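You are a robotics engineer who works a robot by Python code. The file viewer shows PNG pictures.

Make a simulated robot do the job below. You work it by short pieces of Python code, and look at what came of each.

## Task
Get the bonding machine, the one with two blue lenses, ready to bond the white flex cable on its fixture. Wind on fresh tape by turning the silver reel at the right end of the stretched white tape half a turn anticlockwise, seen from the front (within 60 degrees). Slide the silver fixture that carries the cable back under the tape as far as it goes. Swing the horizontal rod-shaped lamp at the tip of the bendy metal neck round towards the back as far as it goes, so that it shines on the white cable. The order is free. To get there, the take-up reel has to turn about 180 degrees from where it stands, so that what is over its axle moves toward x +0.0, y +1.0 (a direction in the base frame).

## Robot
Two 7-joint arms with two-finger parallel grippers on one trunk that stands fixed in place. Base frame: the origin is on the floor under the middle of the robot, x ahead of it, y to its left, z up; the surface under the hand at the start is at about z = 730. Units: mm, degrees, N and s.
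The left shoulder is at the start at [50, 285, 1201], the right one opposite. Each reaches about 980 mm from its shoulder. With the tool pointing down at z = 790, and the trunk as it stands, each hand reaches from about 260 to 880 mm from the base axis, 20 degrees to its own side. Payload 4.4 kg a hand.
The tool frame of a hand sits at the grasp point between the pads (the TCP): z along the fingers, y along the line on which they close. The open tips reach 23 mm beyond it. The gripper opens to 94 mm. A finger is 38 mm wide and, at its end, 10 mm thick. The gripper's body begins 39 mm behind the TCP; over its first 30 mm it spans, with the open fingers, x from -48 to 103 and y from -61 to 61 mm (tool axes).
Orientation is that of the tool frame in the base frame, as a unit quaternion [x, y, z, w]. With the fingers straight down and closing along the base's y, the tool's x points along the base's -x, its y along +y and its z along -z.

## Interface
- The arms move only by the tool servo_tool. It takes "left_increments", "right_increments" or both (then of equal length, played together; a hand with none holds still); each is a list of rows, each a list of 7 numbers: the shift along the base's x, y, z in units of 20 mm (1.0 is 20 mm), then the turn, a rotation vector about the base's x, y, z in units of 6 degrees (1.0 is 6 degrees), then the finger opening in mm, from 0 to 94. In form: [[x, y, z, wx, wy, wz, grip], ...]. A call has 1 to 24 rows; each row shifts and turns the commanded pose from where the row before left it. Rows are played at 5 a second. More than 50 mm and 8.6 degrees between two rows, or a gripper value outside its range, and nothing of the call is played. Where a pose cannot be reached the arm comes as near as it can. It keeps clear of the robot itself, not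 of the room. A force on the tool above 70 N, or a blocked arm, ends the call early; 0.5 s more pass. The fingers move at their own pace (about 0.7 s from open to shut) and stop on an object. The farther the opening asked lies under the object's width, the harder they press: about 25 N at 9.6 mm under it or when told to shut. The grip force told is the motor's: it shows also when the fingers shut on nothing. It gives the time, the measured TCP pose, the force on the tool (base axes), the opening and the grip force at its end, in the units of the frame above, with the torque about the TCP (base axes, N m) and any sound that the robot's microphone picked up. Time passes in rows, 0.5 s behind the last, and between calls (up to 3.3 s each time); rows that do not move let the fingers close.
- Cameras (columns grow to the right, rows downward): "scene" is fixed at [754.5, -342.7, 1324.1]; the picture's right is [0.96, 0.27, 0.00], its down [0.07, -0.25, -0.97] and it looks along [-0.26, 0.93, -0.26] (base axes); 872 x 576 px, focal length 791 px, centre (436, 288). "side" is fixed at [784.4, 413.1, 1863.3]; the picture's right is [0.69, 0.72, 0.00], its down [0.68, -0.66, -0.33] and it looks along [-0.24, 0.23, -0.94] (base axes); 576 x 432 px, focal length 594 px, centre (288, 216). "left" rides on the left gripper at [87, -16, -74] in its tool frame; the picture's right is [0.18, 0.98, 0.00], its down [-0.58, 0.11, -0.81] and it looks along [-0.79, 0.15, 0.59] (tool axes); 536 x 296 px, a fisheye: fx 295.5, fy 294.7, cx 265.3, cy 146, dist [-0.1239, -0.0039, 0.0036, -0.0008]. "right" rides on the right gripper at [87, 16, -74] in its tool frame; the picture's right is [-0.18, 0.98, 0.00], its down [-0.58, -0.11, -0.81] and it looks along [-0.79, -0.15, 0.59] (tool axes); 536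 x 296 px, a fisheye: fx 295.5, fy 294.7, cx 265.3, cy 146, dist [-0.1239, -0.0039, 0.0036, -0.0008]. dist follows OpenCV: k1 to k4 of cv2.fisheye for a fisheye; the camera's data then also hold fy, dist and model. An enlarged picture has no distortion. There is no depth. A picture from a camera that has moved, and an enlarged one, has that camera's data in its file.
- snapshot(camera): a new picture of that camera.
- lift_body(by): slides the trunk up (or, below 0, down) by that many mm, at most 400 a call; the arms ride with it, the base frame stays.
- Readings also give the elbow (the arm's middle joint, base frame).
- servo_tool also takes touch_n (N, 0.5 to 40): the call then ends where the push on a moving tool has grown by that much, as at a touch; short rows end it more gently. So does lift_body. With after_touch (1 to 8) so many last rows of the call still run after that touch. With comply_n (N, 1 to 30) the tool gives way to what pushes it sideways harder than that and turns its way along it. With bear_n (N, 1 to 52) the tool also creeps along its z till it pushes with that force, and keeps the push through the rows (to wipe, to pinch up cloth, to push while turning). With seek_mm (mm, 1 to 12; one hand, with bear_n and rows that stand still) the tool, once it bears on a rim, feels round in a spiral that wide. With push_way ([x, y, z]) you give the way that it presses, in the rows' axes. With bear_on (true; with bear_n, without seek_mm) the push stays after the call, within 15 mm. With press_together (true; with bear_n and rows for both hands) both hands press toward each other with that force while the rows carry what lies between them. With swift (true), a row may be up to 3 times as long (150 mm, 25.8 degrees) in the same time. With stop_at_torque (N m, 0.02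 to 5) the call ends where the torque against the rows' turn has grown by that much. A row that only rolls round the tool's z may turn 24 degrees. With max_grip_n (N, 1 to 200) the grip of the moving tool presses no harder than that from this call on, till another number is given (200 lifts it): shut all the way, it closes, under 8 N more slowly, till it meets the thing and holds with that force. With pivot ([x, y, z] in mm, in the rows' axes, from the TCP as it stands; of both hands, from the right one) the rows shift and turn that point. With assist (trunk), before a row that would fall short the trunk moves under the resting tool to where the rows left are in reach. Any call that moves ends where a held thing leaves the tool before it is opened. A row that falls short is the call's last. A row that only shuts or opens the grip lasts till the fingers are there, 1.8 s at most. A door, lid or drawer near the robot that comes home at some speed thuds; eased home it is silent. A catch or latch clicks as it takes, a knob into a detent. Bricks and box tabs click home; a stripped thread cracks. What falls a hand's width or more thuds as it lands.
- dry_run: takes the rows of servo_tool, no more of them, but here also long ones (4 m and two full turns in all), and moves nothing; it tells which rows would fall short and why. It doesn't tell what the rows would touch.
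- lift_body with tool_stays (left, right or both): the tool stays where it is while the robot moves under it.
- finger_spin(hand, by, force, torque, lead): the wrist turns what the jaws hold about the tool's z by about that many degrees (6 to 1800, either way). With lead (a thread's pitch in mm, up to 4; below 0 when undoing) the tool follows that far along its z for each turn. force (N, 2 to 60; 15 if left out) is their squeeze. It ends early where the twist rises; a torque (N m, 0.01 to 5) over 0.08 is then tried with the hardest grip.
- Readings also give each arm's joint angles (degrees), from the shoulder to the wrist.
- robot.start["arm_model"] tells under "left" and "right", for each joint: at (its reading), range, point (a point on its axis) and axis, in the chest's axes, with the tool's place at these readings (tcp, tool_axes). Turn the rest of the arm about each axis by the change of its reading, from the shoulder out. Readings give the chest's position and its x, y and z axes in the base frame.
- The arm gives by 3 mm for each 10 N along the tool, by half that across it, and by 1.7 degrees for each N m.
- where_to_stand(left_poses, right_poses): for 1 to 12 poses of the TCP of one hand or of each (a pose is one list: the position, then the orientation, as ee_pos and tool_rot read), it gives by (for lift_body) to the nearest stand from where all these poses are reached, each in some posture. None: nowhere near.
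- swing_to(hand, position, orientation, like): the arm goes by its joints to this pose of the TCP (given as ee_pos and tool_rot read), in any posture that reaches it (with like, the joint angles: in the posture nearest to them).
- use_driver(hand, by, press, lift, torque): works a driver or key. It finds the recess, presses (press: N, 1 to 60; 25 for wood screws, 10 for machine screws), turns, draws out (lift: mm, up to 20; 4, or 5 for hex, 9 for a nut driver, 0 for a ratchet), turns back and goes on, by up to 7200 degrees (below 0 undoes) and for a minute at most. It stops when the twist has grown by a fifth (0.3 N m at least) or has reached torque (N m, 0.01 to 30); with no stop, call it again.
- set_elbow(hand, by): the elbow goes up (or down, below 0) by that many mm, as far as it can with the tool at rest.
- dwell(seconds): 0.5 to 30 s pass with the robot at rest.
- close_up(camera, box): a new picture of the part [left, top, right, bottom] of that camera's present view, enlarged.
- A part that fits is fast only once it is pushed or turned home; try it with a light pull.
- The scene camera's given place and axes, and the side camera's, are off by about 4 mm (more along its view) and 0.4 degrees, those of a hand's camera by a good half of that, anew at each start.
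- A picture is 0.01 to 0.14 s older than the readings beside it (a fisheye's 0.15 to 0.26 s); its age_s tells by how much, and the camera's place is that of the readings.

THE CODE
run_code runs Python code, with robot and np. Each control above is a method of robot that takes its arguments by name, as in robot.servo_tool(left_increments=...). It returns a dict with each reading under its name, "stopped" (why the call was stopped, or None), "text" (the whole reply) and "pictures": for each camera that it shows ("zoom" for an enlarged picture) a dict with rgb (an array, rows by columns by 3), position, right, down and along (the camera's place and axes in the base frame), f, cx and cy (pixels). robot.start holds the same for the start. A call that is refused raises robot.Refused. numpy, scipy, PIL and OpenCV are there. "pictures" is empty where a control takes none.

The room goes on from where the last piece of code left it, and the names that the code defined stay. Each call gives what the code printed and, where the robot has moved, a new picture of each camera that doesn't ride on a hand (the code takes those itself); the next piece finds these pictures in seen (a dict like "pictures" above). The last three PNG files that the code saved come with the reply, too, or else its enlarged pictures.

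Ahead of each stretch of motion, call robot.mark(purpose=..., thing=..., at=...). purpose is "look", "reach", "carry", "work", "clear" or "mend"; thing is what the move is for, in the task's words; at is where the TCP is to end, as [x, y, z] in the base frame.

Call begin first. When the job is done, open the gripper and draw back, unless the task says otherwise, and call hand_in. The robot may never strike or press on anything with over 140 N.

Request:
begin()

```text
The code runs in /workdir/runs/start0.
time: 0.0
left_ee_pos: [436.1, 504.5, 1136.8]
left_tool_rot: [0.001, 1.0, 0.0, 0.0]
left_contact_force: [0.4, 0.2, -0.1]
left_torque: [0.01, -0.01, -0.01]
left_opening: 93.9
left_grip_force: 0.0
left_joint angles: [39.2, 79.3, -18.9, 118.3, 92.4, -112.2, 34.0]
left_elbow: [116.2, 695.8, 1145.2]
right_ee_pos: [504.1, 84.3, 1106.7]
right_tool_rot: [-0.001, 1.0, 0.0, 0.0]
right_contact_force: [-0.2, 0.3, 0.1]
right_torque: [0.04, 0.0, -0.04]
right_opening: 94.0
right_grip_force: 0.1
right_joint angles: [86.5, 5.3, -76.7, 93.9, -92.6, 103.2, -92.2]
right_elbow: [471.9, -302.6, 1180.3]
trunk travel left (down, up): [-280.0, 283.0]
chest position: [1.1, -0.0, 1201.2]
chest axes: [[1.0, 0.0, 0.0], [0.0, 1.0, 0.0], [0.0, 0.0, 1.0]]
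at 0 s; pictures: scene, side
```

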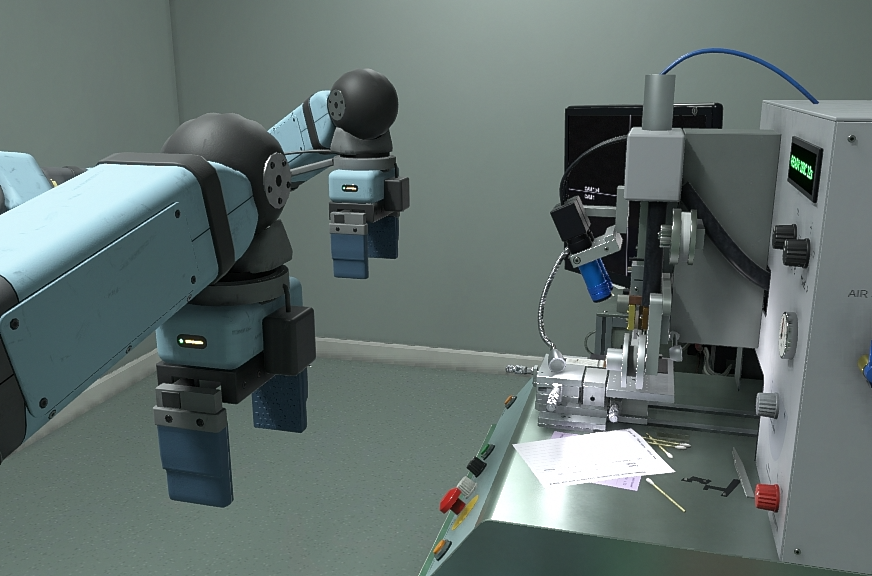

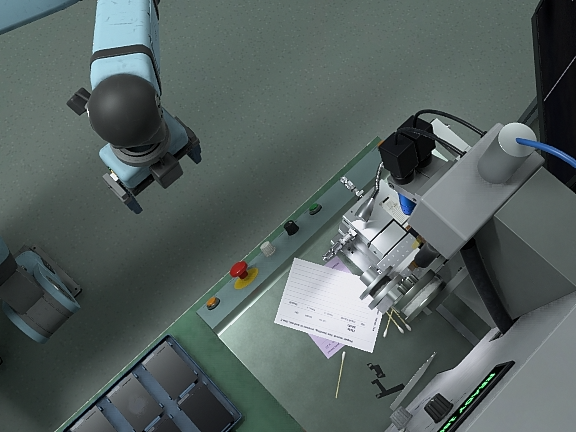

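```python
print(robot.start.keys())
print(robot.start['arm_model'])
from PIL import Image
def sv(p,name,scale=1):
    im=Image.fromarray(p['rgb'])
    if scale!=1: im=im.resize((int(im.width*scale),int(im.height*scale)),Image.LANCZOS)
    im.save(name)
def zoom(cam,box,name):
    r=robot.close_up(camera=cam,box=box)
    p=r['pictures']['zoom']
    sv(p,name)
    print({k:v for k,v in p.items() if k!='rgb'},p['rgb'].shape)
    return p
z1=zoom('scene',[490,180,730,440],'z1.png')
z2=zoom('side',[310,150,470,340],'z2.png')
r=robot.snapshot(camera='left'); print({k:v for k,v in r['pictures']['left'].items() if k!='rgb'}); sv(r['pictures']['left'],'l.png',2)
```

```text
dict_keys(['stopped', 'text', 'time', 'left_ee_pos', 'left_tool_rot', 'left_contact_force', 'left_torque', 'left_opening', 'left_grip_force', 'left_joint angles', 'left_elbow', 'right_ee_pos', 'right_tool_rot', 'right_contact_force', 'right_torque', 'right_opening', 'right_grip_force', 'right_joint angles', 'right_elbow', 'trunk travel left (down, up)', 'chest position', 'chest axes', 'pictures', 'arm_model'])
{'left': {'at': [39.2, 79.29, -18.92, 118.26, 92.43, -112.17, 34.03], 'range': [[-66.0, 170.0], [-23.0, 147.0], [-147.0, 147.0], [2.0, 144.0], [-164.0, 164.0], [-115.0, 115.0], [-172.0, 172.0]], 'point': [[50.0, 209.4, 0.0], [50.0, 285.0, 0.0], [64.8, 408.8, -18.2], [118.0, 696.5, -53.5], [227.2, 646.9, -4.4], [435.9, 505.9, 98.2], [435.9, 505.9, 43.2]], 'axis': [[0.0, -1.0, 0.0], [0.7749, 0.0, 0.632], [-0.1175, -0.9826, 0.1441], [0.3362, -0.1759, -0.9252], [-0.7675, 0.5183, -0.3773], [-0.5596, -0.8287, 0.0], [0.0, -0.0001, 1.0]], 'slides': [False, False, False, False, False, False, False], 'tcp': [435.9, 505.9, -63.8], 'tool_axes': [[-1.0, 0.0, 0.0], [0.0, 1.0, 0.0001], [0.0, 0.0001, -1.0]]}, 'right':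 {'at': [86.55, 5.32, -76.71, 93.86, -92.63, 103.16, -92.16], 'range': [[-66.0, 170.0], [-23.0, 147.0], [-147.0, 147.0], [2.0, 144.0], [-164.0, 164.0], [-115.0, 115.0], [-172.0, 172.0]], 'point': [[50.0, -209.4, 0.0], [50.0, -285.0, 0.0], [175.2, -296.7, -7.6], [469.5, -304.6, -20.7], [494.2, -180.6, 7.5], [504.2, 84.1, 69.4], [504.2, 84.1, 14.4]], 'axis': [[0.0, -1.0, 0.0], [-0.0602, 0.0, -0.9982], [0.9939, -0.0928, -0.0599], [0.0373, -0.2289, 0.9727], [0.0369, 0.9731, 0.2275], [-0.9993, 0.0378, 0.0], [0.0, -0.0001, -1.0]], 'slides': [False, False, False, False, False, False, False], 'tcp': [504.2, 84.1, -92.6], 'tool_axes': [[-1.0, 0.0002, 0.0], [0.0002, 1.0, -0.0001], [0.0, -0.0001, -1.0]]}}
{'position': array([ 754.5, -342.7, 1324.1]), 'right': array([0.9636, 0.2672, 0.    ]), 'down': array([ 0.0689, -0.2483, -0.9662]), 'along': array([-0.2582,  0.9311, -0.2577]), 'f': 1753.0, 'cx': 50.5, 'cy': 239.3, 'age_s': 0.07} (576, 872, 3)
{'position': array([ 784.4,  413.1, 1863.3]), 'right': array([0.6943, 0.7197, 0.    ]), 'down': array([ 0.6797, -0.6557, -0.3287]), 'along': array([-0.2365,  0.2282, -0.9444]), 'f': 1349.3, 'cx': 56.1, 'cy': 150.1, 'age_s': 0.056} (432, 576, 3)
{'position': array([ 348.3,  489.2, 1210.1]), 'right': array([-0.1835,  0.983 ,  0.0012]), 'down': array([0.5828, 0.1078, 0.8054]), 'along': array([ 0.7916,  0.1484, -0.5927]), 'f': 295.5, 'cx': 265.3, 'cy': 146.0, 'fy': 294.7, 'dist': array([-0.1239, -0.0039,  0.0036, -0.0008]), 'model': 'fisheye', 'age_s': 0.202}
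at 0 s; pictures: z1.png, z2.png, l.png
```

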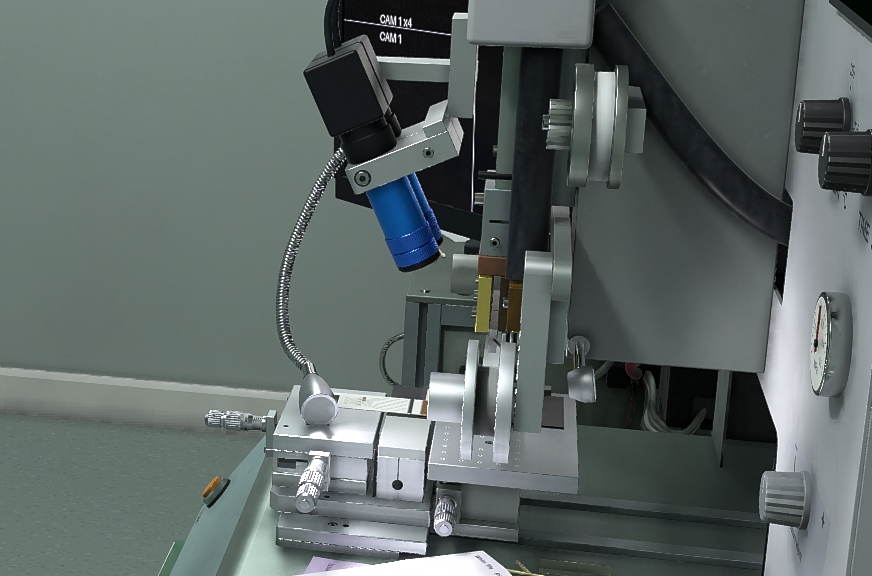

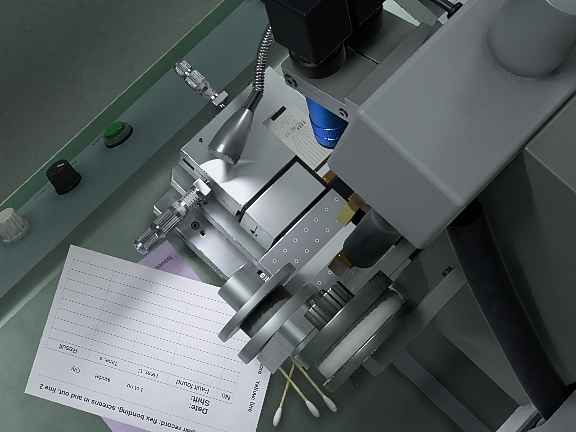

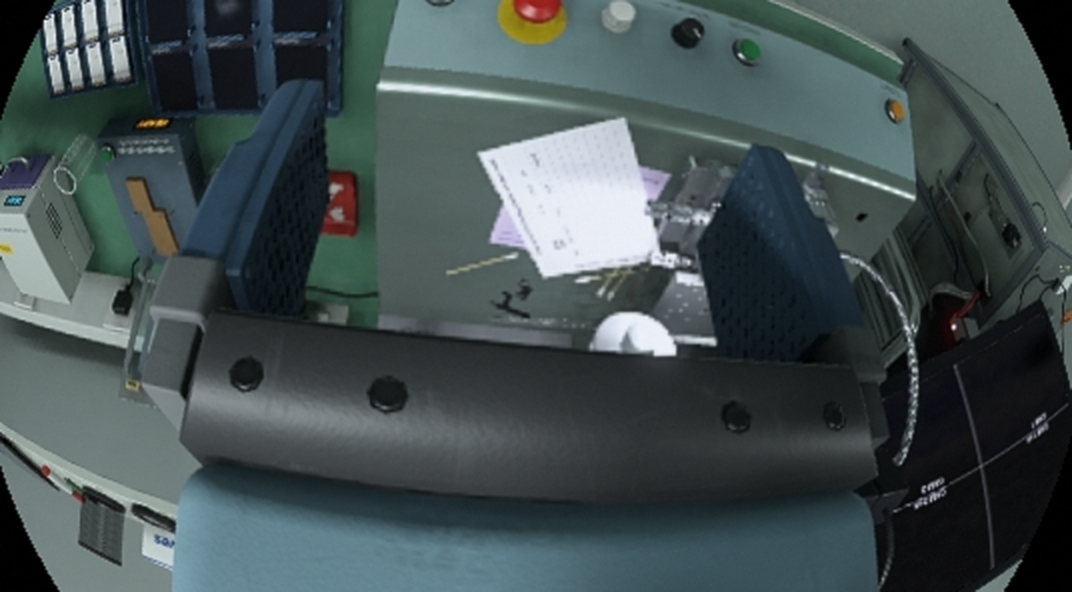

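```python
z3=zoom('scene',[495,320,640,440],'z3.png')
z4=zoom('scene',[575,290,720,410],'z4.png')
z5=zoom('side',[325,170,421,266],'z5.png')
```

```text
{'position': array([ 754.5, -342.7, 1324.1]), 'right': array([0.9636, 0.2672, 0.    ]), 'down': array([ 0.0689, -0.2483, -0.9662]), 'along': array([-0.2582,  0.9311, -0.2577]), 'f': 3798.1, 'cx': -195.2, 'cy': -153.6, 'age_s': 0.07} (576, 872, 3)
{'position': array([ 754.5, -342.7, 1324.1]), 'right': array([0.9636, 0.2672, 0.    ]), 'down': array([ 0.0689, -0.2483, -0.9662]), 'along': array([-0.2582,  0.9311, -0.2577]), 'f': 3798.1, 'cx': -579.2, 'cy': -9.6, 'age_s': 0.07} (576, 872, 3)
{'position': array([ 784.4,  413.1, 1863.3]), 'right': array([0.6943, 0.7197, 0.    ]), 'down': array([ 0.6797, -0.6557, -0.3287]), 'along': array([-0.2365,  0.2282, -0.9444]), 'f': 2670.5, 'cx': -94.5, 'cy': 207.0, 'age_s': 0.056} (432, 576, 3)
at 0 s; pictures: z3.png, z4.png, z5.png
```

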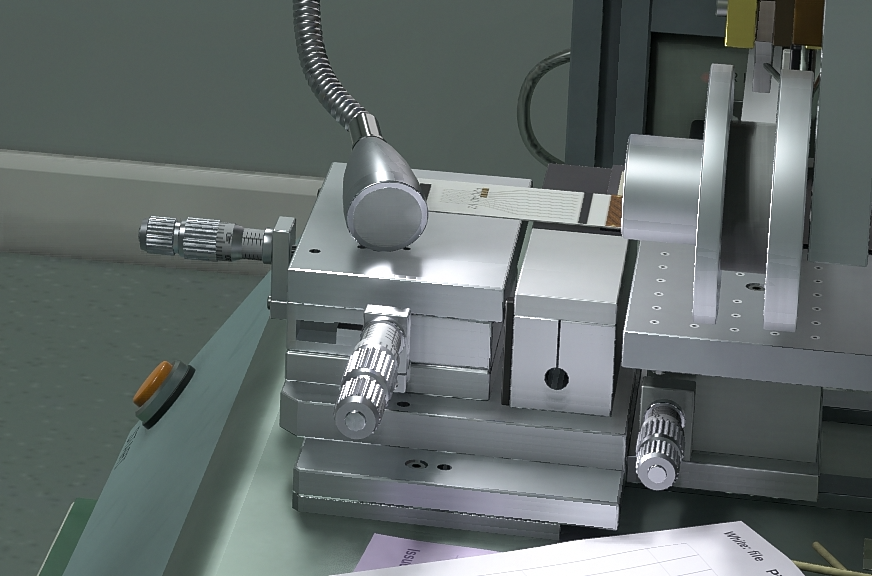

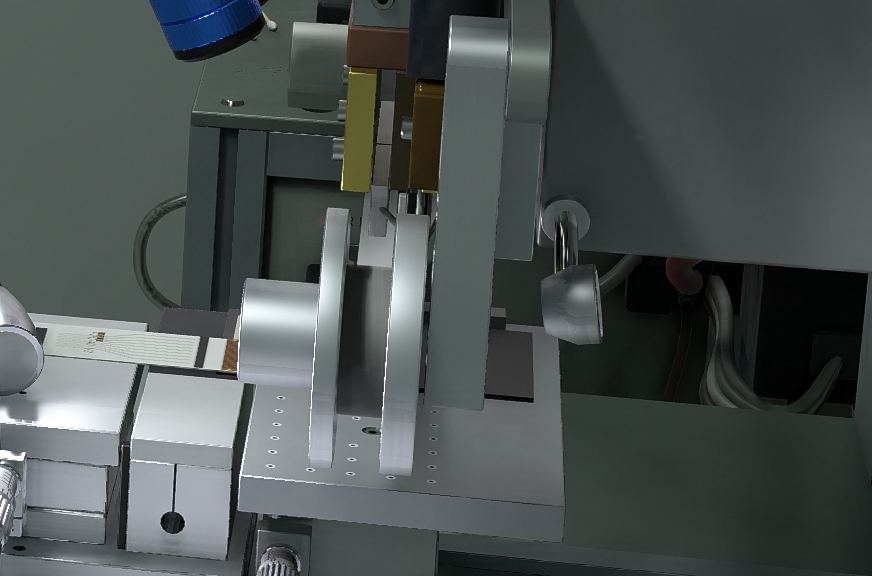

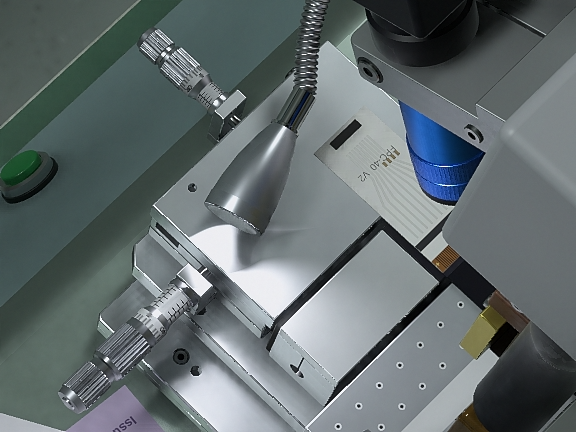

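```python
z6=zoom('side',[350,240,446,320],'z6.png')
r=robot.snapshot(camera='right'); pr=r['pictures']['right']; print({k:v for k,v in pr.items() if k!='rgb'}); sv(pr,'r.png',2)
z7=zoom('left',[280,50,480,200],'z7.png')
```

```text
{'position': array([ 784.4,  413.1, 1863.3]), 'right': array([0.6943, 0.7197, 0.    ]), 'down': array([ 0.6797, -0.6557, -0.3287]), 'along': array([-0.2365,  0.2282, -0.9444]), 'f': 3204.7, 'cx': -306.0, 'cy': -129.6, 'age_s': 0.056} (432, 576, 3)
{'position': array([ 416.1,  100.3, 1181.8]), 'right': array([ 1.838e-01,  9.830e-01, -5.000e-04]), 'down': array([ 0.5818, -0.1084,  0.8061]), 'along': array([ 0.7923, -0.1485, -0.5918]), 'f': 295.5, 'cx': 265.3, 'cy': 146.0, 'fy': 294.7, 'dist': array([-0.1239, -0.0039,  0.0036, -0.0008]), 'model': 'fisheye', 'age_s': 0.218}
{'position': array([ 348.3,  489.2, 1210.1]), 'right': array([-0.1835,  0.983 ,  0.0012]), 'down': array([0.5828, 0.1078, 0.8054]), 'along': array([ 0.7916,  0.1484, -0.5927]), 'f': 506.4, 'cx': -25.5, 'cy': 327.5, 'age_s': 0.202} (536, 536, 3)
at 0 s; pictures: z6.png, r.png, z7.png
```

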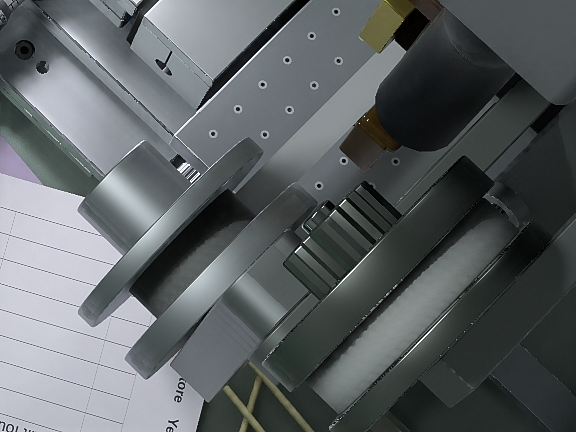

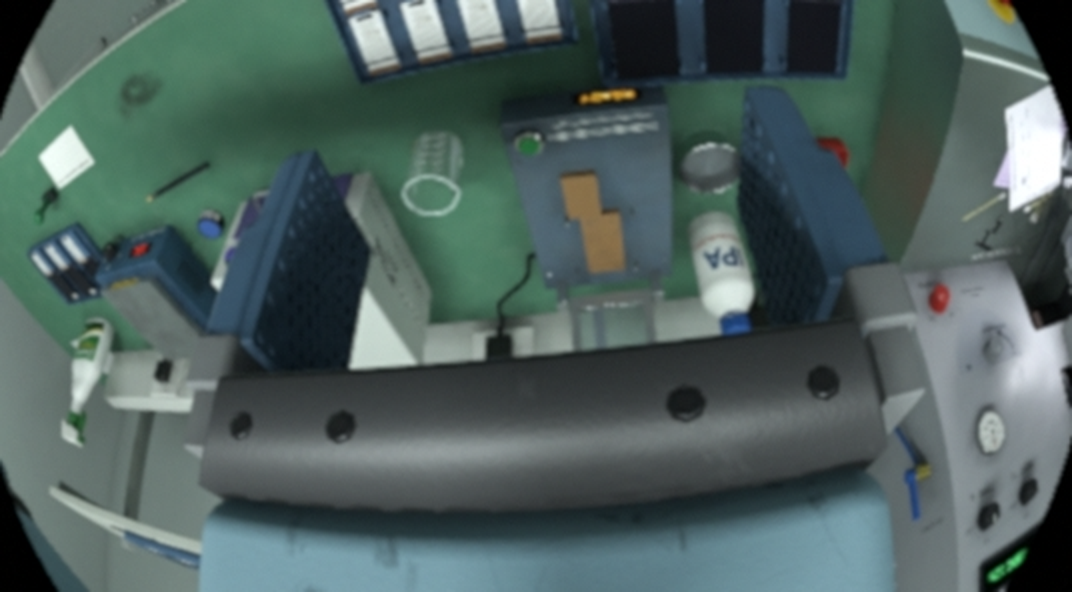

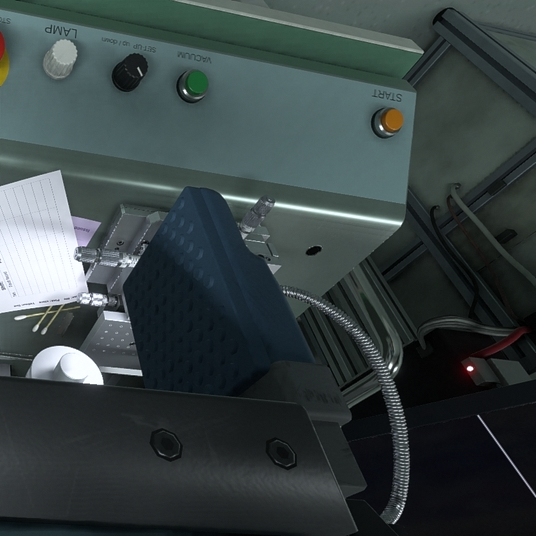

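```python
import cv2
from scipy.spatial.transform import Rotation as Rot
np.set_printoptions(precision=1,suppress=True)
def ray(p,u,v):
    if p.get('model')=='fisheye':
        K=np.array([[p['f'],0,p['cx']],[0,p['fy'],p['cy']],[0,0,1]])
        x,y=cv2.fisheye.undistortPoints(np.array([[[u,v]]],float),K,np.array(p['dist']))[0,0]
    else:
        x=(u-p['cx'])/p['f'];y=(v-p['cy'])/p['f']
    d=p['along']+x*p['right']+y*p['down']
    return np.array(p['position'],float),d/np.linalg.norm(d)
def tri(*obs):
    A=np.zeros((3,3));b=np.zeros(3);rs=[ray(*o) for o in obs]
    for o,d in rs:
        M=np.eye(3)-np.outer(d,d);A+=M;b+=M@o
    X=np.linalg.solve(A,b)
    return X,[round(float(np.linalg.norm(np.cross(X-o,d))),1) for o,d in rs]
def proj(p,X):
    d=np.array(X,float)-p['position']
    c=np.array([d@p['right'],d@p['down'],d@p['along']])
    if p.get('model')=='fisheye':
        r=np.hypot(c[0],c[1]);th=np.arctan2(r,c[2]);k=p['dist']
        td=th*(1+k[0]*th**2+k[1]*th**4+k[2]*th**6+k[3]*th**8)
        return np.array([p['cx']+p['f']*td*c[0]/r,p['cy']+p['fy']*td*c[1]/r])
    return np.array([p['cx']+p['f']*c[0]/c[2],p['cy']+p['f']*c[1]/c[2]])
def hit(p,u,v,ax,val):
    o,d=ray(p,u,v);return o+d*(val-o[ax])/d[ax]
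pts={
'lamp face':[(z3,387,215),(z5,233,218)],
'lamp neck end(rear of cone)':[(z3,368,140),(z5,285,128)],
'sleeve rear':[(z3,361,118),(z5,303,90)],
'hole top':[(z3,314,250),(z5,192,187)],
'top corner front right':[(z3,290,269),(z5,152,207)],
'top corner front left':[(z3,334,163),(z5,329,41)],
'top corner back right':[(z3,503,288),(z5,272,320)],
'front mic tip':[(z3,141,235),(z5,148,37)],
'side mic tip':[(z3,355,421),(z5,69,401)],
'block hole':[(z3,557,378),(z5,298,372)],
'hub face':[(z4,241,331),(z6,110,172)],
'screw':[(z3,416,463),(z5,181,356)],
}
for k,o in pts.items(): print(k,*tri(*o))
S0=robot.start['pictures']
print('estop',tri((S0['scene'],449,500),(S0['side'],239,270)))
print('green',tri((z5,20,167),(z7,195,83)))
print('hub',tri((z4,241,331),(z6,110,172),(z7,73,365)))
print('front mic tip',tri((z3,141,235),(z5,148,37),(z7,268,200)))
print('side mic tip',tri((z3,355,421),(z5,69,401),(z7,75,254)))
```

```text
lamp face [637.7 723.1 929. ] [0.1, 0.1]
lamp neck end(rear of cone) [627.7 759.  939.2] [0.5, 0.5]
sleeve rear [622.9 774.2 940.9] [0.1, 0.1]
hole top [616.2 725.6 914.8] [0.1, 0.1]
top corner front right [611.4 709.1 914.4] [0.2, 0.2]
top corner front left [611.1 806.8 913.8] [0.0, 0.0]
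top corner back right [673.4 709.2 915. ] [0.3, 0.3]
front mic tip [557.7 762.9 899.8] [0.5, 0.5]
side mic tip [640.7 636.6 899.9] [0.2, 0.2]
block hole [690.7 709.6 888.5] [0.2, 0.2]
hub face [709.1 651.1 970. ] [0.2, 0.2]
screw [653.  688.4 866.3] [0.0, 0.0]
estop (array([530.7, 531.6, 804.2]), [1.5, 1.5])
green (array([535.7, 720.4, 782. ]), [2.2, 2.2])
hub (array([709.4, 648.7, 970.3]), [0.6, 2.3, 2.6])
front mic tip (array([558.3, 761. , 900.2]), [0.9, 1.6, 1.9])
side mic tip (array([641.1, 634.4, 900.7]), [0.1, 2.0, 2.0])
at 0 s; pictures: none, as the robot has not moved
```

```python
z8=zoom('scene',[525,320,605,390],'z8.png')
z9=zoom('side',[335,100,505,230],'z9.png')
z10=zoom('scene',[525,180,670,320],'z10.png')
```

```text
{'position': array([ 754.5, -342.7, 1324.1]), 'right': array([1. , 0.3, 0. ]), 'down': array([ 0.1, -0.2, -1. ]), 'along': array([-0.3,  0.9, -0.3]), 'f': 6511.1, 'cx': -625.5, 'cy': -263.3, 'age_s': 0.07} (576, 872, 3)
{'position': array([ 784.4,  413.1, 1863.3]), 'right': array([0.7, 0.7, 0. ]), 'down': array([ 0.7, -0.7, -0.3]), 'along': array([-0.2,  0.2, -0.9]), 'f': 1972.1, 'cx': -150.6, 'cy': 385.5, 'age_s': 0.056} (432, 576, 3)
{'position': array([ 754.5, -342.7, 1324.1]), 'right': array([1. , 0.3, 0. ]), 'down': array([ 0.1, -0.2, -1. ]), 'along': array([-0.3,  0.9, -0.3]), 'f': 3255.5, 'cx': -228.5, 'cy': 444.3, 'age_s': 0.07} (576, 872, 3)
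at 0 s; pictures: z8.png, z9.png, z10.png
```

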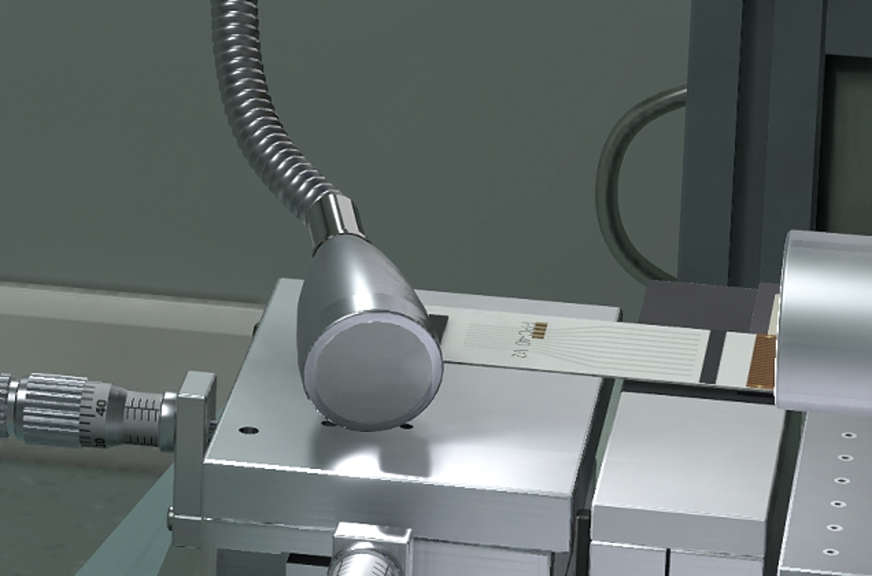

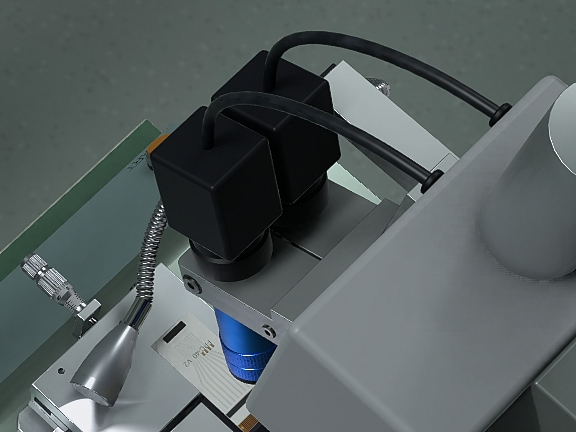

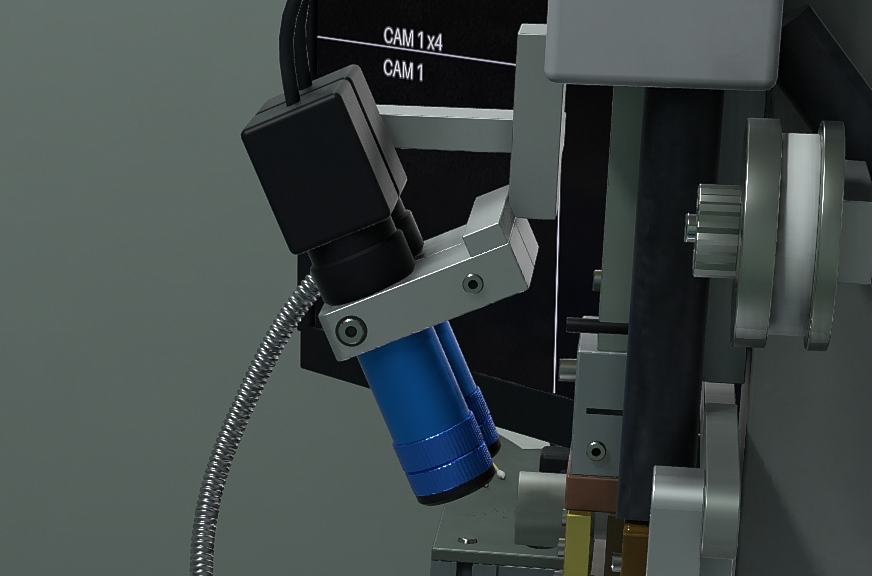

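```python
np.set_printoptions(precision=2,suppress=True)
c1=np.array([(308,368),(297,358),(287,340),(282,315),(284,285),(290,255),(300,225),(314,195),(328,172),(342,152)],float)
c7=np.array([(283,293),(305,297),(330,311),(355,333),(375,360),(392,398),(400,440),(400,480),(392,520)],float)
def dens(c,n=200):
    s=np.r_[0,np.cumsum(np.linalg.norm(np.diff(c,axis=0),axis=1))];t=np.linspace(0,s[-1],n)
    return np.c_[np.interp(t,s,c[:,0]),np.interp(t,s,c[:,1])]
for a in c1:
    best=min((tri((z1,*a),(z7,*b)) for b in dens(c7)),key=lambda t:t[1][0])
    print(a,best)
pts={
'clamp screw1':[(z10,350,331),(z9,192,285)],
'clamp screw2':[(z10,473,284),(z9,269,331)],
'cam top corner':[(z10,243,129),(z9,149,160)],
'cam top corner2':[(z10,340,94),(z9,209,187)],
'cable front near corner':[(z8,447,316),(z5,353,119)],
'plate corner':[(z3,624,334),(z6,171,139)],
'brass':[(z4,343,189),(z6,360,37)],
}
for k,o in pts.items(): print(k,*tri(*o))
print('lens tip',hit(z10,455,495,1,755), hit(z10,420,500,1,755))
print('hub top/bottom',hit(z4,246,278,1,650),hit(z4,240,383,1,650))
print('hub root top/bottom',hit(z4,320,283,1,650),hit(z4,312,388,1,650))
print('flange top/bottom',hit(z4,329,208,1,650),hit(z4,312,467,1,650),hit(z4,349,209,1,650),hit(z4,428,215,1,650))
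print('hub side', hit(z6,143,140,2,970),hit(z6,79,206,2,970),hit(z6,188,186,2,970),hit(z6,125,252,2,970))
print('flange side', hit(z6,250,137,2,970),hit(z6,79,312,2,970))
for uv in [(314,153),(367,107),(415,250),(381,217),(447,268),(282,330),(337,383)]: print(uv,hit(z5,*uv,2,915))
for uv in [(237,88),(247,97),(222,121),(211,113)]: print('bracket',uv,hit(z5,*uv,2,910))
print('bracket scene',hit(z8,178,394,1,756),hit(z8,204,395,1,756),hit(z8,174,545,1,756))
print('front mic',hit(z3,143,217,1,762),hit(z3,143,253,1,762),hit(z3,200,218,1,762),hit(z3,200,260,1,762))
```

```text
[308. 368.] (array([621.33, 805.3 , 930.55]), [2.9, 2.9])
[297. 358.] (array([614.12, 796.8 , 939.06]), [1.9, 1.9])
[287. 340.] (array([606.15, 794.54, 950.17]), [0.1, 0.1])
[282. 315.] (array([600.28, 808.65, 963.27]), [0.1, 0.1])
[284. 285.] (array([599.18, 822.03, 980.97]), [0.0, 0.0])
[290. 255.] (array([601.2 , 832.02, 999.85]), [0.1, 0.1])
[300. 225.] (array([ 606.44,  839.73, 1019.97]), [0.0, 0.0])
[314. 195.] (array([ 614.49,  845.88, 1040.25]), [0.2, 0.2])
[328. 172.] (array([ 623.15,  849.16, 1056.52]), [0.1, 0.1])
[342. 152.] (array([ 631.99,  850.72, 1070.85]), [0.1, 0.1])
clamp screw1 [ 656.74  740.31 1078.25] [0.3, 0.3]
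clamp screw2 [ 696.18  740.5  1096.69] [0.1, 0.1]
cam top corner [ 618.56  739.73 1145.26] [0.5, 0.5]
cam top corner2 [ 647.92  742.23 1158.27] [1.5, 1.5]
cable front near corner [641.75 788.84 916.28] [1.9, 1.9]
plate corner [709.87 687.15 913.23] [0.1, 0.1]
brass [732.38 725.58 989.12] [0.3, 0.3]
lens tip [ 693.31  755.   1019.63] [ 681.62  755.   1016.96]
hub top/bottom [709.87 650.   985.62] [709.93 650.   955.52]
hub root top/bottom [729.3  650.   986.02] [728.98 650.   956.02]
flange top/bottom [ 730.37  650.   1007.24] [730.32 650.   933.32] [ 735.55  650.   1007.41] [ 755.91  650.   1007.53]
hub side [709.   664.78 970.  ] [709.65 637.6  970.  ] [727.21 664.2  970.  ] [727.92 637.36 970.  ]
flange side [729.71 687.52 970.  ] [730.76 615.56 970.  ]
(314, 153) [638.74 768.6  915.  ]
(367, 107) [639.96 796.79 915.  ]
(415, 250) [691.45 767.53 915.  ]
(381, 217) [673.76 767.99 915.  ]
(447, 268) [704.51 770.9  915.  ]
(282, 330) [678.35 709.06 915.  ]
(337, 383) [706.34 708.84 915.  ]
bracket (237, 88) [599.22 768.64 910.  ]
bracket (247, 97) [604.45 768.71 910.  ]
bracket (222, 121) [604.62 754.69 910.  ]
bracket (211, 113) [599.43 754.03 910.  ]
bracket scene [599.66 756.   908.45] [604.34 756.   908.73] [599.86 756.   879.43]
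front mic [557.85 762.   906.3 ] [558.12 762.   894.35] [575.79 762.   907.77] [576.17 762.   893.87]
at 0 s; pictures: none, as the robot has not moved
```

```python
g1=zoom('scene',[130,250,350,520],'g1.png')
g2=zoom('scene',[300,60,440,290],'g2.png')
g3=zoom('side',[50,60,230,230],'g3.png')
def ori(az,pitch,phi):
    # tool z by azimuth / pitch-down; phi = tool x measured from 'up' toward +y
    R0=np.array([[0,0,1],[0,-1,0],[1,0,0]],float).T
    return Rot.from_euler('z',az,degrees=True)*Rot.from_euler('y',pitch,degrees=True)*Rot.from_euler('x',-phi,degrees=True)*Rot.from_matrix(R0)
print(ori(0,90,-180).as_quat(),ori(0,0,-90).as_matrix())
last=robot.start
def cur(): return np.array(last['left_ee_pos'],float),Rot.from_quat(last['left_tool_rot'])
def rows_of(poses,start=None):
    p,R=start or cur();out=[]
    for q,S,g in poses:
        q=np.array(q,float)
        out.append([*((q-p)/20),*((S*R.inv()).as_rotvec(degrees=True)/6),g]);p,R=q,S
    return [[float(x) for x in r] for r in out]
plan=[((560,710,975),ori(16,35,-90),0),((595,725,940),ori(16,35,-90),0),((645,738,940),ori(25,35,-90),0),((570,714,945),ori(0,35,-90),0),((575,714,913),ori(0,35,-90),0),((628,714,913),ori(0,35,-90),0),((610,690,950),ori(0,25,-100),0),((660,651,970),ori(0,0,-135),50),((704,651,970),ori(0,0,-135),50)]+[((704,651,970),ori(0,0,-135+30*i),20) for i in range(1,7)]+[((620,651,970),ori(0,0,45),50)]
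r=robot.dry_run(left_increments=rows_of(plan));print(r['text'])
```

```text
{'position': array([ 754.5, -342.7, 1324.1]), 'right': array([0.96, 0.27, 0.  ]), 'down': array([ 0.07, -0.25, -0.97]), 'along': array([-0.26,  0.93, -0.26]), 'f': 1688.1, 'cx': 854.1, 'cy': 81.1, 'age_s': 0.07} (576, 872, 3)
{'position': array([ 754.5, -342.7, 1324.1]), 'right': array([0.96, 0.27, 0.  ]), 'down': array([ 0.07, -0.25, -0.97]), 'along': array([-0.26,  0.93, -0.26]), 'f': 1981.6, 'cx': 601.3, 'cy': 571.0, 'age_s': 0.07} (576, 872, 3)
{'position': array([ 784.4,  413.1, 1863.3]), 'right': array([0.69, 0.72, 0.  ]), 'down': array([ 0.68, -0.66, -0.33]), 'along': array([-0.24,  0.23, -0.94]), 'f': 1508.1, 'cx': 664.1, 'cy': 396.4, 'age_s': 0.056} (432, 576, 3)
[ 0. -1.  0. -0.] [[ 0.  0.  1.]
 [-1. -0.  0.]
 [ 0. -1.  0.]]
left hand would fall short: row 15 (row 15: joint 7 at its end (1 is at the shoulder); short by 0.0 mm and 26.0 degrees; another posture of the arm reaches the last pose; with assist the robot looks for a place from which the rows are in reach)
at 0 s; pictures: scene, side, g1.png, g2.png, g3.png
```

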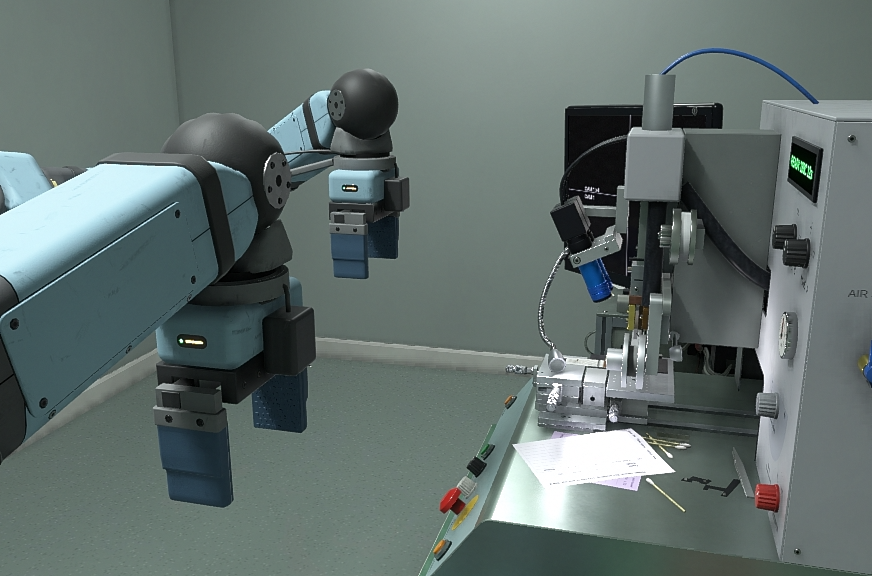

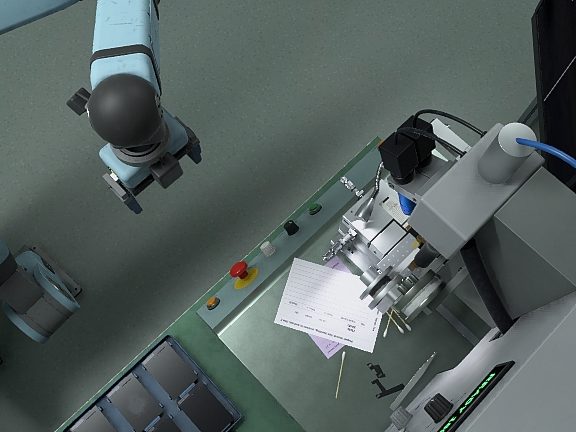

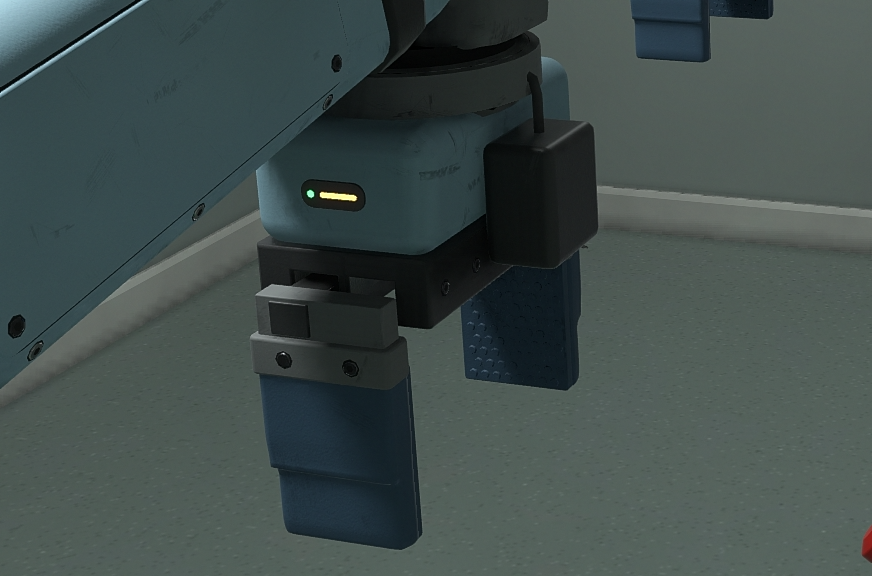

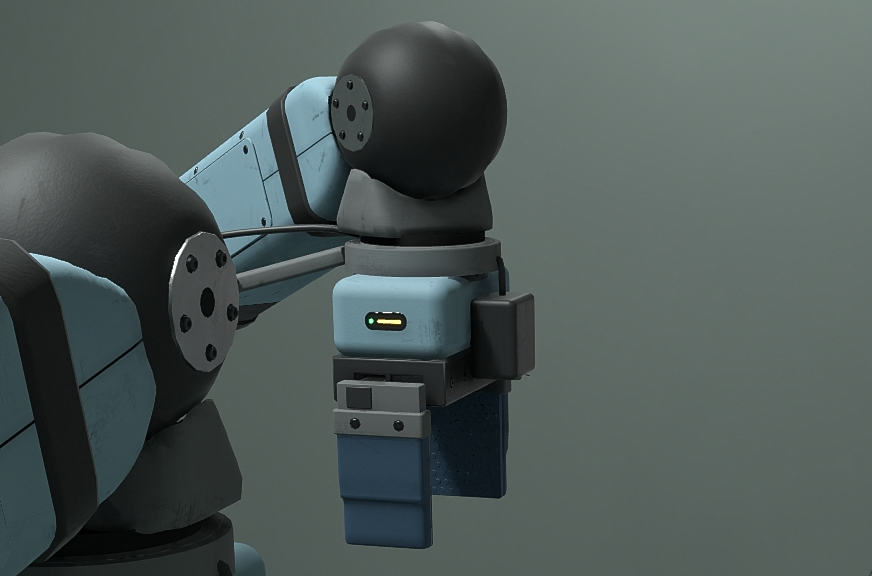

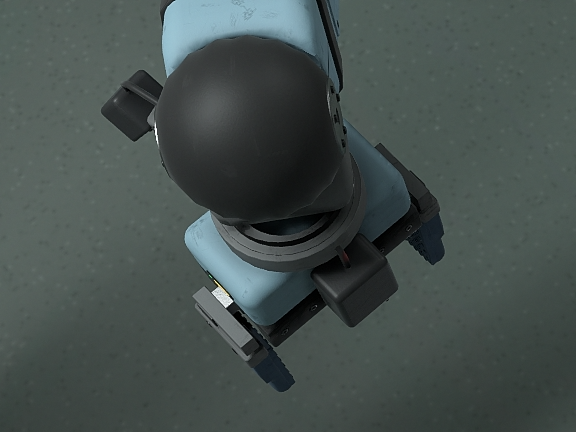

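```python
print('paper corners',tri((S0['scene'],513,445),(S0['side'],294,258)),tri((S0['scene'],542,486),(S0['side'],274,321)),tri((S0['scene'],676,472),(S0['side'],373,353)))
def seg(a,b,r,n=None):
    a=np.array(a,float);b=np.array(b,float);n=n or max(2,int(np.linalg.norm(b-a)/2))
    rr=np.linspace(*(r if isinstance(r,tuple) else (r,r)),n)
    return np.c_[np.linspace(a,b,n),rr]
def boxpts(lo,hi,s=3):
    ax=[np.linspace(l,h,max(2,int((h-l)/s)+1)) for l,h in zip(lo,hi)]
    G=np.stack(np.meshgrid(*ax,indexing='ij'),-1).reshape(-1,3)
    m=np.any(np.isclose(G,lo)|np.isclose(G,hi),axis=1)
    return np.c_[G[m],np.zeros(m.sum())]
P0=np.array([622.9,774.2,940.9])
def lampdir(a): 
    e=np.radians(-12.6);a=np.radians(a);return np.array([np.cos(e)*np.cos(a),np.cos(e)*np.sin(a),np.sin(e)])
def disc(x0,x1,r):
    t=np.linspace(0,2*np.pi,60)
    return np.array([[x,651+q*np.cos(a),970+q*np.sin(a),0] for x in np.linspace(x0,x1,6) for q in (r,r*.75,r*.5) for a in t])
def world(lamp=-74,dx=0):
    d=np.array([dx,0,0,0])
    neck=[P0,(614,786,944),(606,795,950),(600,809,963),(599,822,981),(601,832,1000),(606,840,1020),(614,846,1040),(632,851,1071)]
    return {'neck':np.vstack([seg(a,b,4.5) for a,b in zip(neck,neck[1:])]),
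    'lamp':np.vstack([seg(P0,P0+16*lampdir(lamp),4.5),seg(P0+18*lampdir(lamp),P0+50*lampdir(lamp),(7,11.7))]),
    'lens':np.vstack([seg((690,y,1028),(665,y,1085),14) for y in (757,795)]),
    'clamp':boxpts((645,738,1066),(716,815,1110)),'cam':boxpts((616,738,1100),(670,815,1165)),
    'fix':boxpts((611,709,880),(707,807,914.5))+d,'fixbase':boxpts((608,680,850),(707,835,880))+d,
    'bracket':boxpts((599,754,879),(605,769,910))+d,'fmic':seg((563,762,900),(600,762,900),7)+d,
    'smic':seg((641,641,900),(641,709,900),7)+d,'sbr':boxpts((633,690,880),(649,700,910))+d,
    'plate':boxpts((710,687,903),(805,850,913.5))+d,'table':boxpts((570,400,846),(900,900,848),8),
    'hub':disc(709,729,14),'flange':disc(729.5,756,36.5)}
def gboxes(g):
    B={'body':((-27,-57,-95),(27,57,-39)),'box':((-48,-20,-88),(-26,20,-39)),'cam':((68,-36,-100),(106,4,-52)),'stalk':((26,-22,-100),(87,6,-72)),'wrist':((-45,-45,-207),(45,45,-95))}
    for s in (1,-1):
        for n,(w,t,z0,z1) in enumerate([(19,10,5,23),(19,12,-18,5),(21,14,-39,-18)]):
            ys=sorted([s*g/2,s*(g/2+t)]);B[f'f{n}{s}']=((-w,ys[0],z0),(w,ys[1],z1))
    return B
def clear(p,R,g,W,n=5):
    out=[]
    for k,P in W.items():
        L=R.inv().apply(P[:,:3]-np.array(p,float));best=(1e9,'')
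        for b,(lo,hi) in gboxes(g).items():
            q=np.maximum(np.array(lo)-L,L-np.array(hi))
            d=(np.linalg.norm(np.maximum(q,0),axis=1)+np.minimum(q.max(1),0)-P[:,3]).min()
            best=min(best,(d,b))
        out.append((round(float(best[0]),1),k,best[1]))
    return sorted(out)[:n]
CORNER=np.array([-19,-10,23.])
def lamp_pose(a,az,pitch=33,s=42,off=10,z=936.5):
    ar=np.radians(a);u=np.array([np.cos(ar),np.sin(ar),0]);n=np.array([np.sin(ar),-np.cos(ar),0])
    c=P0+s*u+off*n;c[2]=z;R=ori(az,pitch,-90)
    return c-R.apply(CORNER),R
for a in range(-74,30,12):
    az=np.interp(a,[-74,0],[10,30])
    p,R=lamp_pose(a,az);print(a,round(az),p,clear(p,R,0,world(a)))
for dx in (-15,0,20,40,55):
    R=ori(0,33,-90);p=np.array([611+dx,718,909])-R.apply([0,-10,23]);print(dx,p,clear(p,R,0,world(5,max(dx,0))))
for phi in range(-180,46,20): print(phi,clear((703,651,970),ori(0,0,phi),28,world(5,35)))
```

```text
paper corners (array([595.53, 610.69, 852.23]), [0.6, 0.6]) (array([650.02, 508.94, 853.88]), [0.8, 0.8]) (array([803.79, 591.45, 851.96]), [0.3, 0.3])
-74 10 [603.8  708.06 940.64] [(0.5, 'lamp', 'f0-1'), (5.2, 'fix', 'f01'), (15.7, 'sbr', 'f01'), (21.3, 'smic', 'f01'), (28.2, 'bracket', 'f01')]
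-62 13 [614.06 708.26 940.64] [(0.5, 'lamp', 'f0-1'), (5.2, 'fix', 'f01'), (9.8, 'sbr', 'f01'), (14.7, 'smic', 'f01'), (31.3, 'bracket', 'f01')]
-50 16 [623.91 710.36 940.64] [(0.5, 'lamp', 'f0-1'), (5.2, 'fix', 'f01'), (9.7, 'sbr', 'f01'), (12.7, 'smic', 'f01'), (33.6, 'bracket', 'f11')]
-38 20 [632.97 714.23 940.64] [(0.5, 'lamp', 'f0-1'), (5.2, 'fix', 'f01'), (10.4, 'sbr', 'f01'), (14.3, 'smic', 'f01'), (34.7, 'bracket', 'f11')]
-26 23 [640.91 719.65 940.64] [(0.5, 'lamp', 'f0-1'), (5.2, 'fix', 'f01'), (16.0, 'sbr', 'f01'), (19.3, 'smic', 'f01'), (33.7, 'neck', 'f1-1')]
-14 26 [647.44 726.36 940.64] [(0.5, 'lamp', 'f0-1'), (5.2, 'fix', 'f01'), (20.2, 'sbr', 'f11'), (23.0, 'smic', 'f11'), (30.3, 'neck', 'f11')]
-2 29 [652.33 734.03 940.64] [(0.4, 'lamp', 'f0-1'), (5.2, 'fix', 'f01'), (23.5, 'sbr', 'body'), (25.9, 'neck', 'f11'), (26.8, 'smic', 'body')]
10 30 [654.08 742.82 940.64] [(0.3, 'lamp', 'f0-1'), (5.2, 'fix', 'f01'), (18.8, 'neck', 'f21'), (20.0, 'sbr', 'body'), (22.8, 'bracket', 'body')]
22 30 [653.67 751.84 940.64] [(-0.0, 'lamp', 'f0-1'), (4.3, 'fix', 'body'), (10.1, 'neck', 'f21'), (16.4, 'fmic', 'body'), (17.0, 'bracket', 'body')]
-15 [571.26 718.   913.14] [(15.0, 'fix', 'f0-1'), (17.3, 'bracket', 'f0-1'), (18.0, 'fmic', 'f01'), (25.9, 'fixbase', 'f01'), (37.0, 'sbr', 'f0-1')]
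0 [586.26 718.   913.14] [(0.4, 'fix', 'f0-1'), (14.6, 'fixbase', 'f01'), (17.0, 'bracket', 'f0-1'), (18.0, 'fmic', 'f01'), (22.0, 'sbr', 'f0-1')]
20 [606.26 718.   913.14] [(0.4, 'fix', 'f0-1'), (14.6, 'fixbase', 'f01'), (17.0, 'bracket', 'f0-1'), (18.0, 'fmic', 'f01'), (22.0, 'sbr', 'f0-1')]
40 [626.26 718.   913.14] [(0.4, 'fix', 'f0-1'), (14.6, 'fixbase', 'f01'), (17.0, 'bracket', 'f0-1'), (17.2, 'neck', 'box'), (18.0, 'fmic', 'f01')]
55 [641.26 718.   913.14] [(0.4, 'fix', 'f0-1'), (7.3, 'lamp', 'box'), (7.3, 'neck', 'box'), (14.6, 'fixbase', 'f01'), (17.0, 'bracket', 'f0-1')]
-180 [(-0.0, 'hub', 'f01'), (3.5, 'flange', 'f0-1'), (16.0, 'table', 'cam'), (18.0, 'smic', 'cam'), (25.0, 'fixbase', 'cam')]
-160 [(0.0, 'hub', 'f0-1'), (3.5, 'flange', 'f0-1'), (15.7, 'sbr', 'body'), (17.3, 'fix', 'body'), (20.1, 'smic', 'cam')]
-140 [(0.0, 'hub', 'f0-1'), (3.5, 'flange', 'f0-1'), (10.5, 'smic', 'body'), (12.1, 'sbr', 'body'), (23.1, 'fix', 'body')]
-120 [(0.0, 'hub', 'f01'), (3.5, 'flange', 'f0-1'), (7.0, 'smic', 'body'), (15.0, 'sbr', 'body'), (20.1, 'fix', 'body')]
-100 [(0.0, 'hub', 'f01'), (3.5, 'flange', 'f0-1'), (8.7, 'smic', 'body'), (9.8, 'sbr', 'body'), (21.9, 'fix', 'body')]
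-80 [(0.0, 'hub', 'f0-1'), (3.5, 'flange', 'f0-1'), (8.1, 'smic', 'body'), (22.2, 'sbr', 'body'), (30.9, 'fix', 'box')]
-60 [(0.0, 'hub', 'f0-1'), (3.5, 'flange', 'f0-1'), (7.0, 'smic', 'body'), (20.5, 'sbr', 'box'), (30.0, 'fix', 'box')]
-40 [(0.0, 'hub', 'f01'), (3.5, 'flange', 'f0-1'), (16.5, 'smic', 'body'), (23.4, 'sbr', 'box'), (31.8, 'fix', 'box')]
-20 [(0.0, 'hub', 'f01'), (3.5, 'flange', 'f0-1'), (14.7, 'smic', 'box'), (22.1, 'sbr', 'box'), (28.6, 'fix', 'box')]
0 [(-0.0, 'hub', 'f0-1'), (3.5, 'flange', 'f0-1'), (18.1, 'smic', 'box'), (22.8, 'sbr', 'box'), (28.5, 'fix', 'body')]
20 [(0.0, 'hub', 'f01'), (3.5, 'flange', 'f0-1'), (14.7, 'smic', 'box'), (15.7, 'sbr', 'body'), (17.3, 'fix', 'body')]
40 [(0.0, 'hub', 'f01'), (3.5, 'flange', 'f0-1'), (10.5, 'smic', 'body'), (12.1, 'sbr', 'body'), (23.1, 'fix', 'body')]
at 0 s; pictures: none, as the robot has not moved
```

```python
from scipy.spatial.transform import Slerp
def ease(n,ramp=3):
    w=np.array([min(1,(i+0.5)/ramp,(n-i-0.5)/ramp) for i in range(n)]);return np.clip(np.cumsum(w)/w.sum(),0,1)
def line(p1,R1,g,n,start=None,ramp=3):
    p0,R0=start or cur();sl=Slerp([0,1],Rot.concatenate([R0,R1]))
    return [(p0+(np.array(p1,float)-p0)*t,sl(t),g) for t in ease(n,ramp)]
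def go(poses,**kw):
    global last
    r=robot.servo_tool(left_increments=rows_of(poses),**kw);last=r
    print('stopped:',r['stopped']);print('\n'.join(l for l in r['text'].split('\n') if not l.startswith('right')))
    return r
def snap(cam,name,s=2):
    p=robot.snapshot(camera=cam)['pictures'][cam];sv(p,name,s);return p
def zoom(cam,box,name):
    p=robot.close_up(camera=cam,box=box)['pictures']['zoom'];sv(p,name);return p
p,R=lamp_pose(-74,10)
pre=p+np.array([-16,-3,1])
path=line(pre,R,0,17)
rw=np.array(rows_of(path));print(np.linalg.norm(rw[:,:3],axis=1).max()*20,np.linalg.norm(rw[:,3:6],axis=1).max()*6)
W=world()
print(min(clear(q,S,0,W,1) for q,S,g in path))
d=robot.dry_run(left_increments=rw.tolist());print(d['text'])
if 'short' not in d['text'] or 'no row' in d['text'].lower():
    robot.mark(purpose='reach',thing='rod-shaped lamp at the tip of the bendy neck',at=[float(x) for x in pre])
    go(path)
    l1=snap('left','l.png');a1=zoom('scene',[480,310,640,430],'a1.png');b1=zoom('side',[310,165,421,266],'b1.png')
```

```text
22.73710287115255 7.95027248397
[(11.5, 'fix', 'f01')]
every row is in reach
stopped: None
time: 3.9
left_ee_pos: [587.3, 706.2, 942.9]
left_tool_rot: [0.672, -0.564, 0.308, -0.368]
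left_contact_force: [0.3, -1.3, -0.5]
left_torque: [0.03, 0.01, 0.04]
left_opening: 0.0
left_grip_force: 17.4
left_joint angles: [21.4, 86.5, -41.8, 93.5, 39.4, -19.3, 143.1]
left_elbow: [78.6, 701.6, 1168.7]
left joints allow a turn about the tool's z of: [320.0, -30.0]
trunk travel left (down, up): [-280.0, 283.0]
chest position: [1.2, 0.1, 1201.2]
chest axes: [[1.0, 0.0, -0.0001], [0.0, 1.0, -0.0001], [0.0001, 0.0001, 1.0]]
at 4 s; pictures: scene, side, l.png, a1.png, b1.png
```

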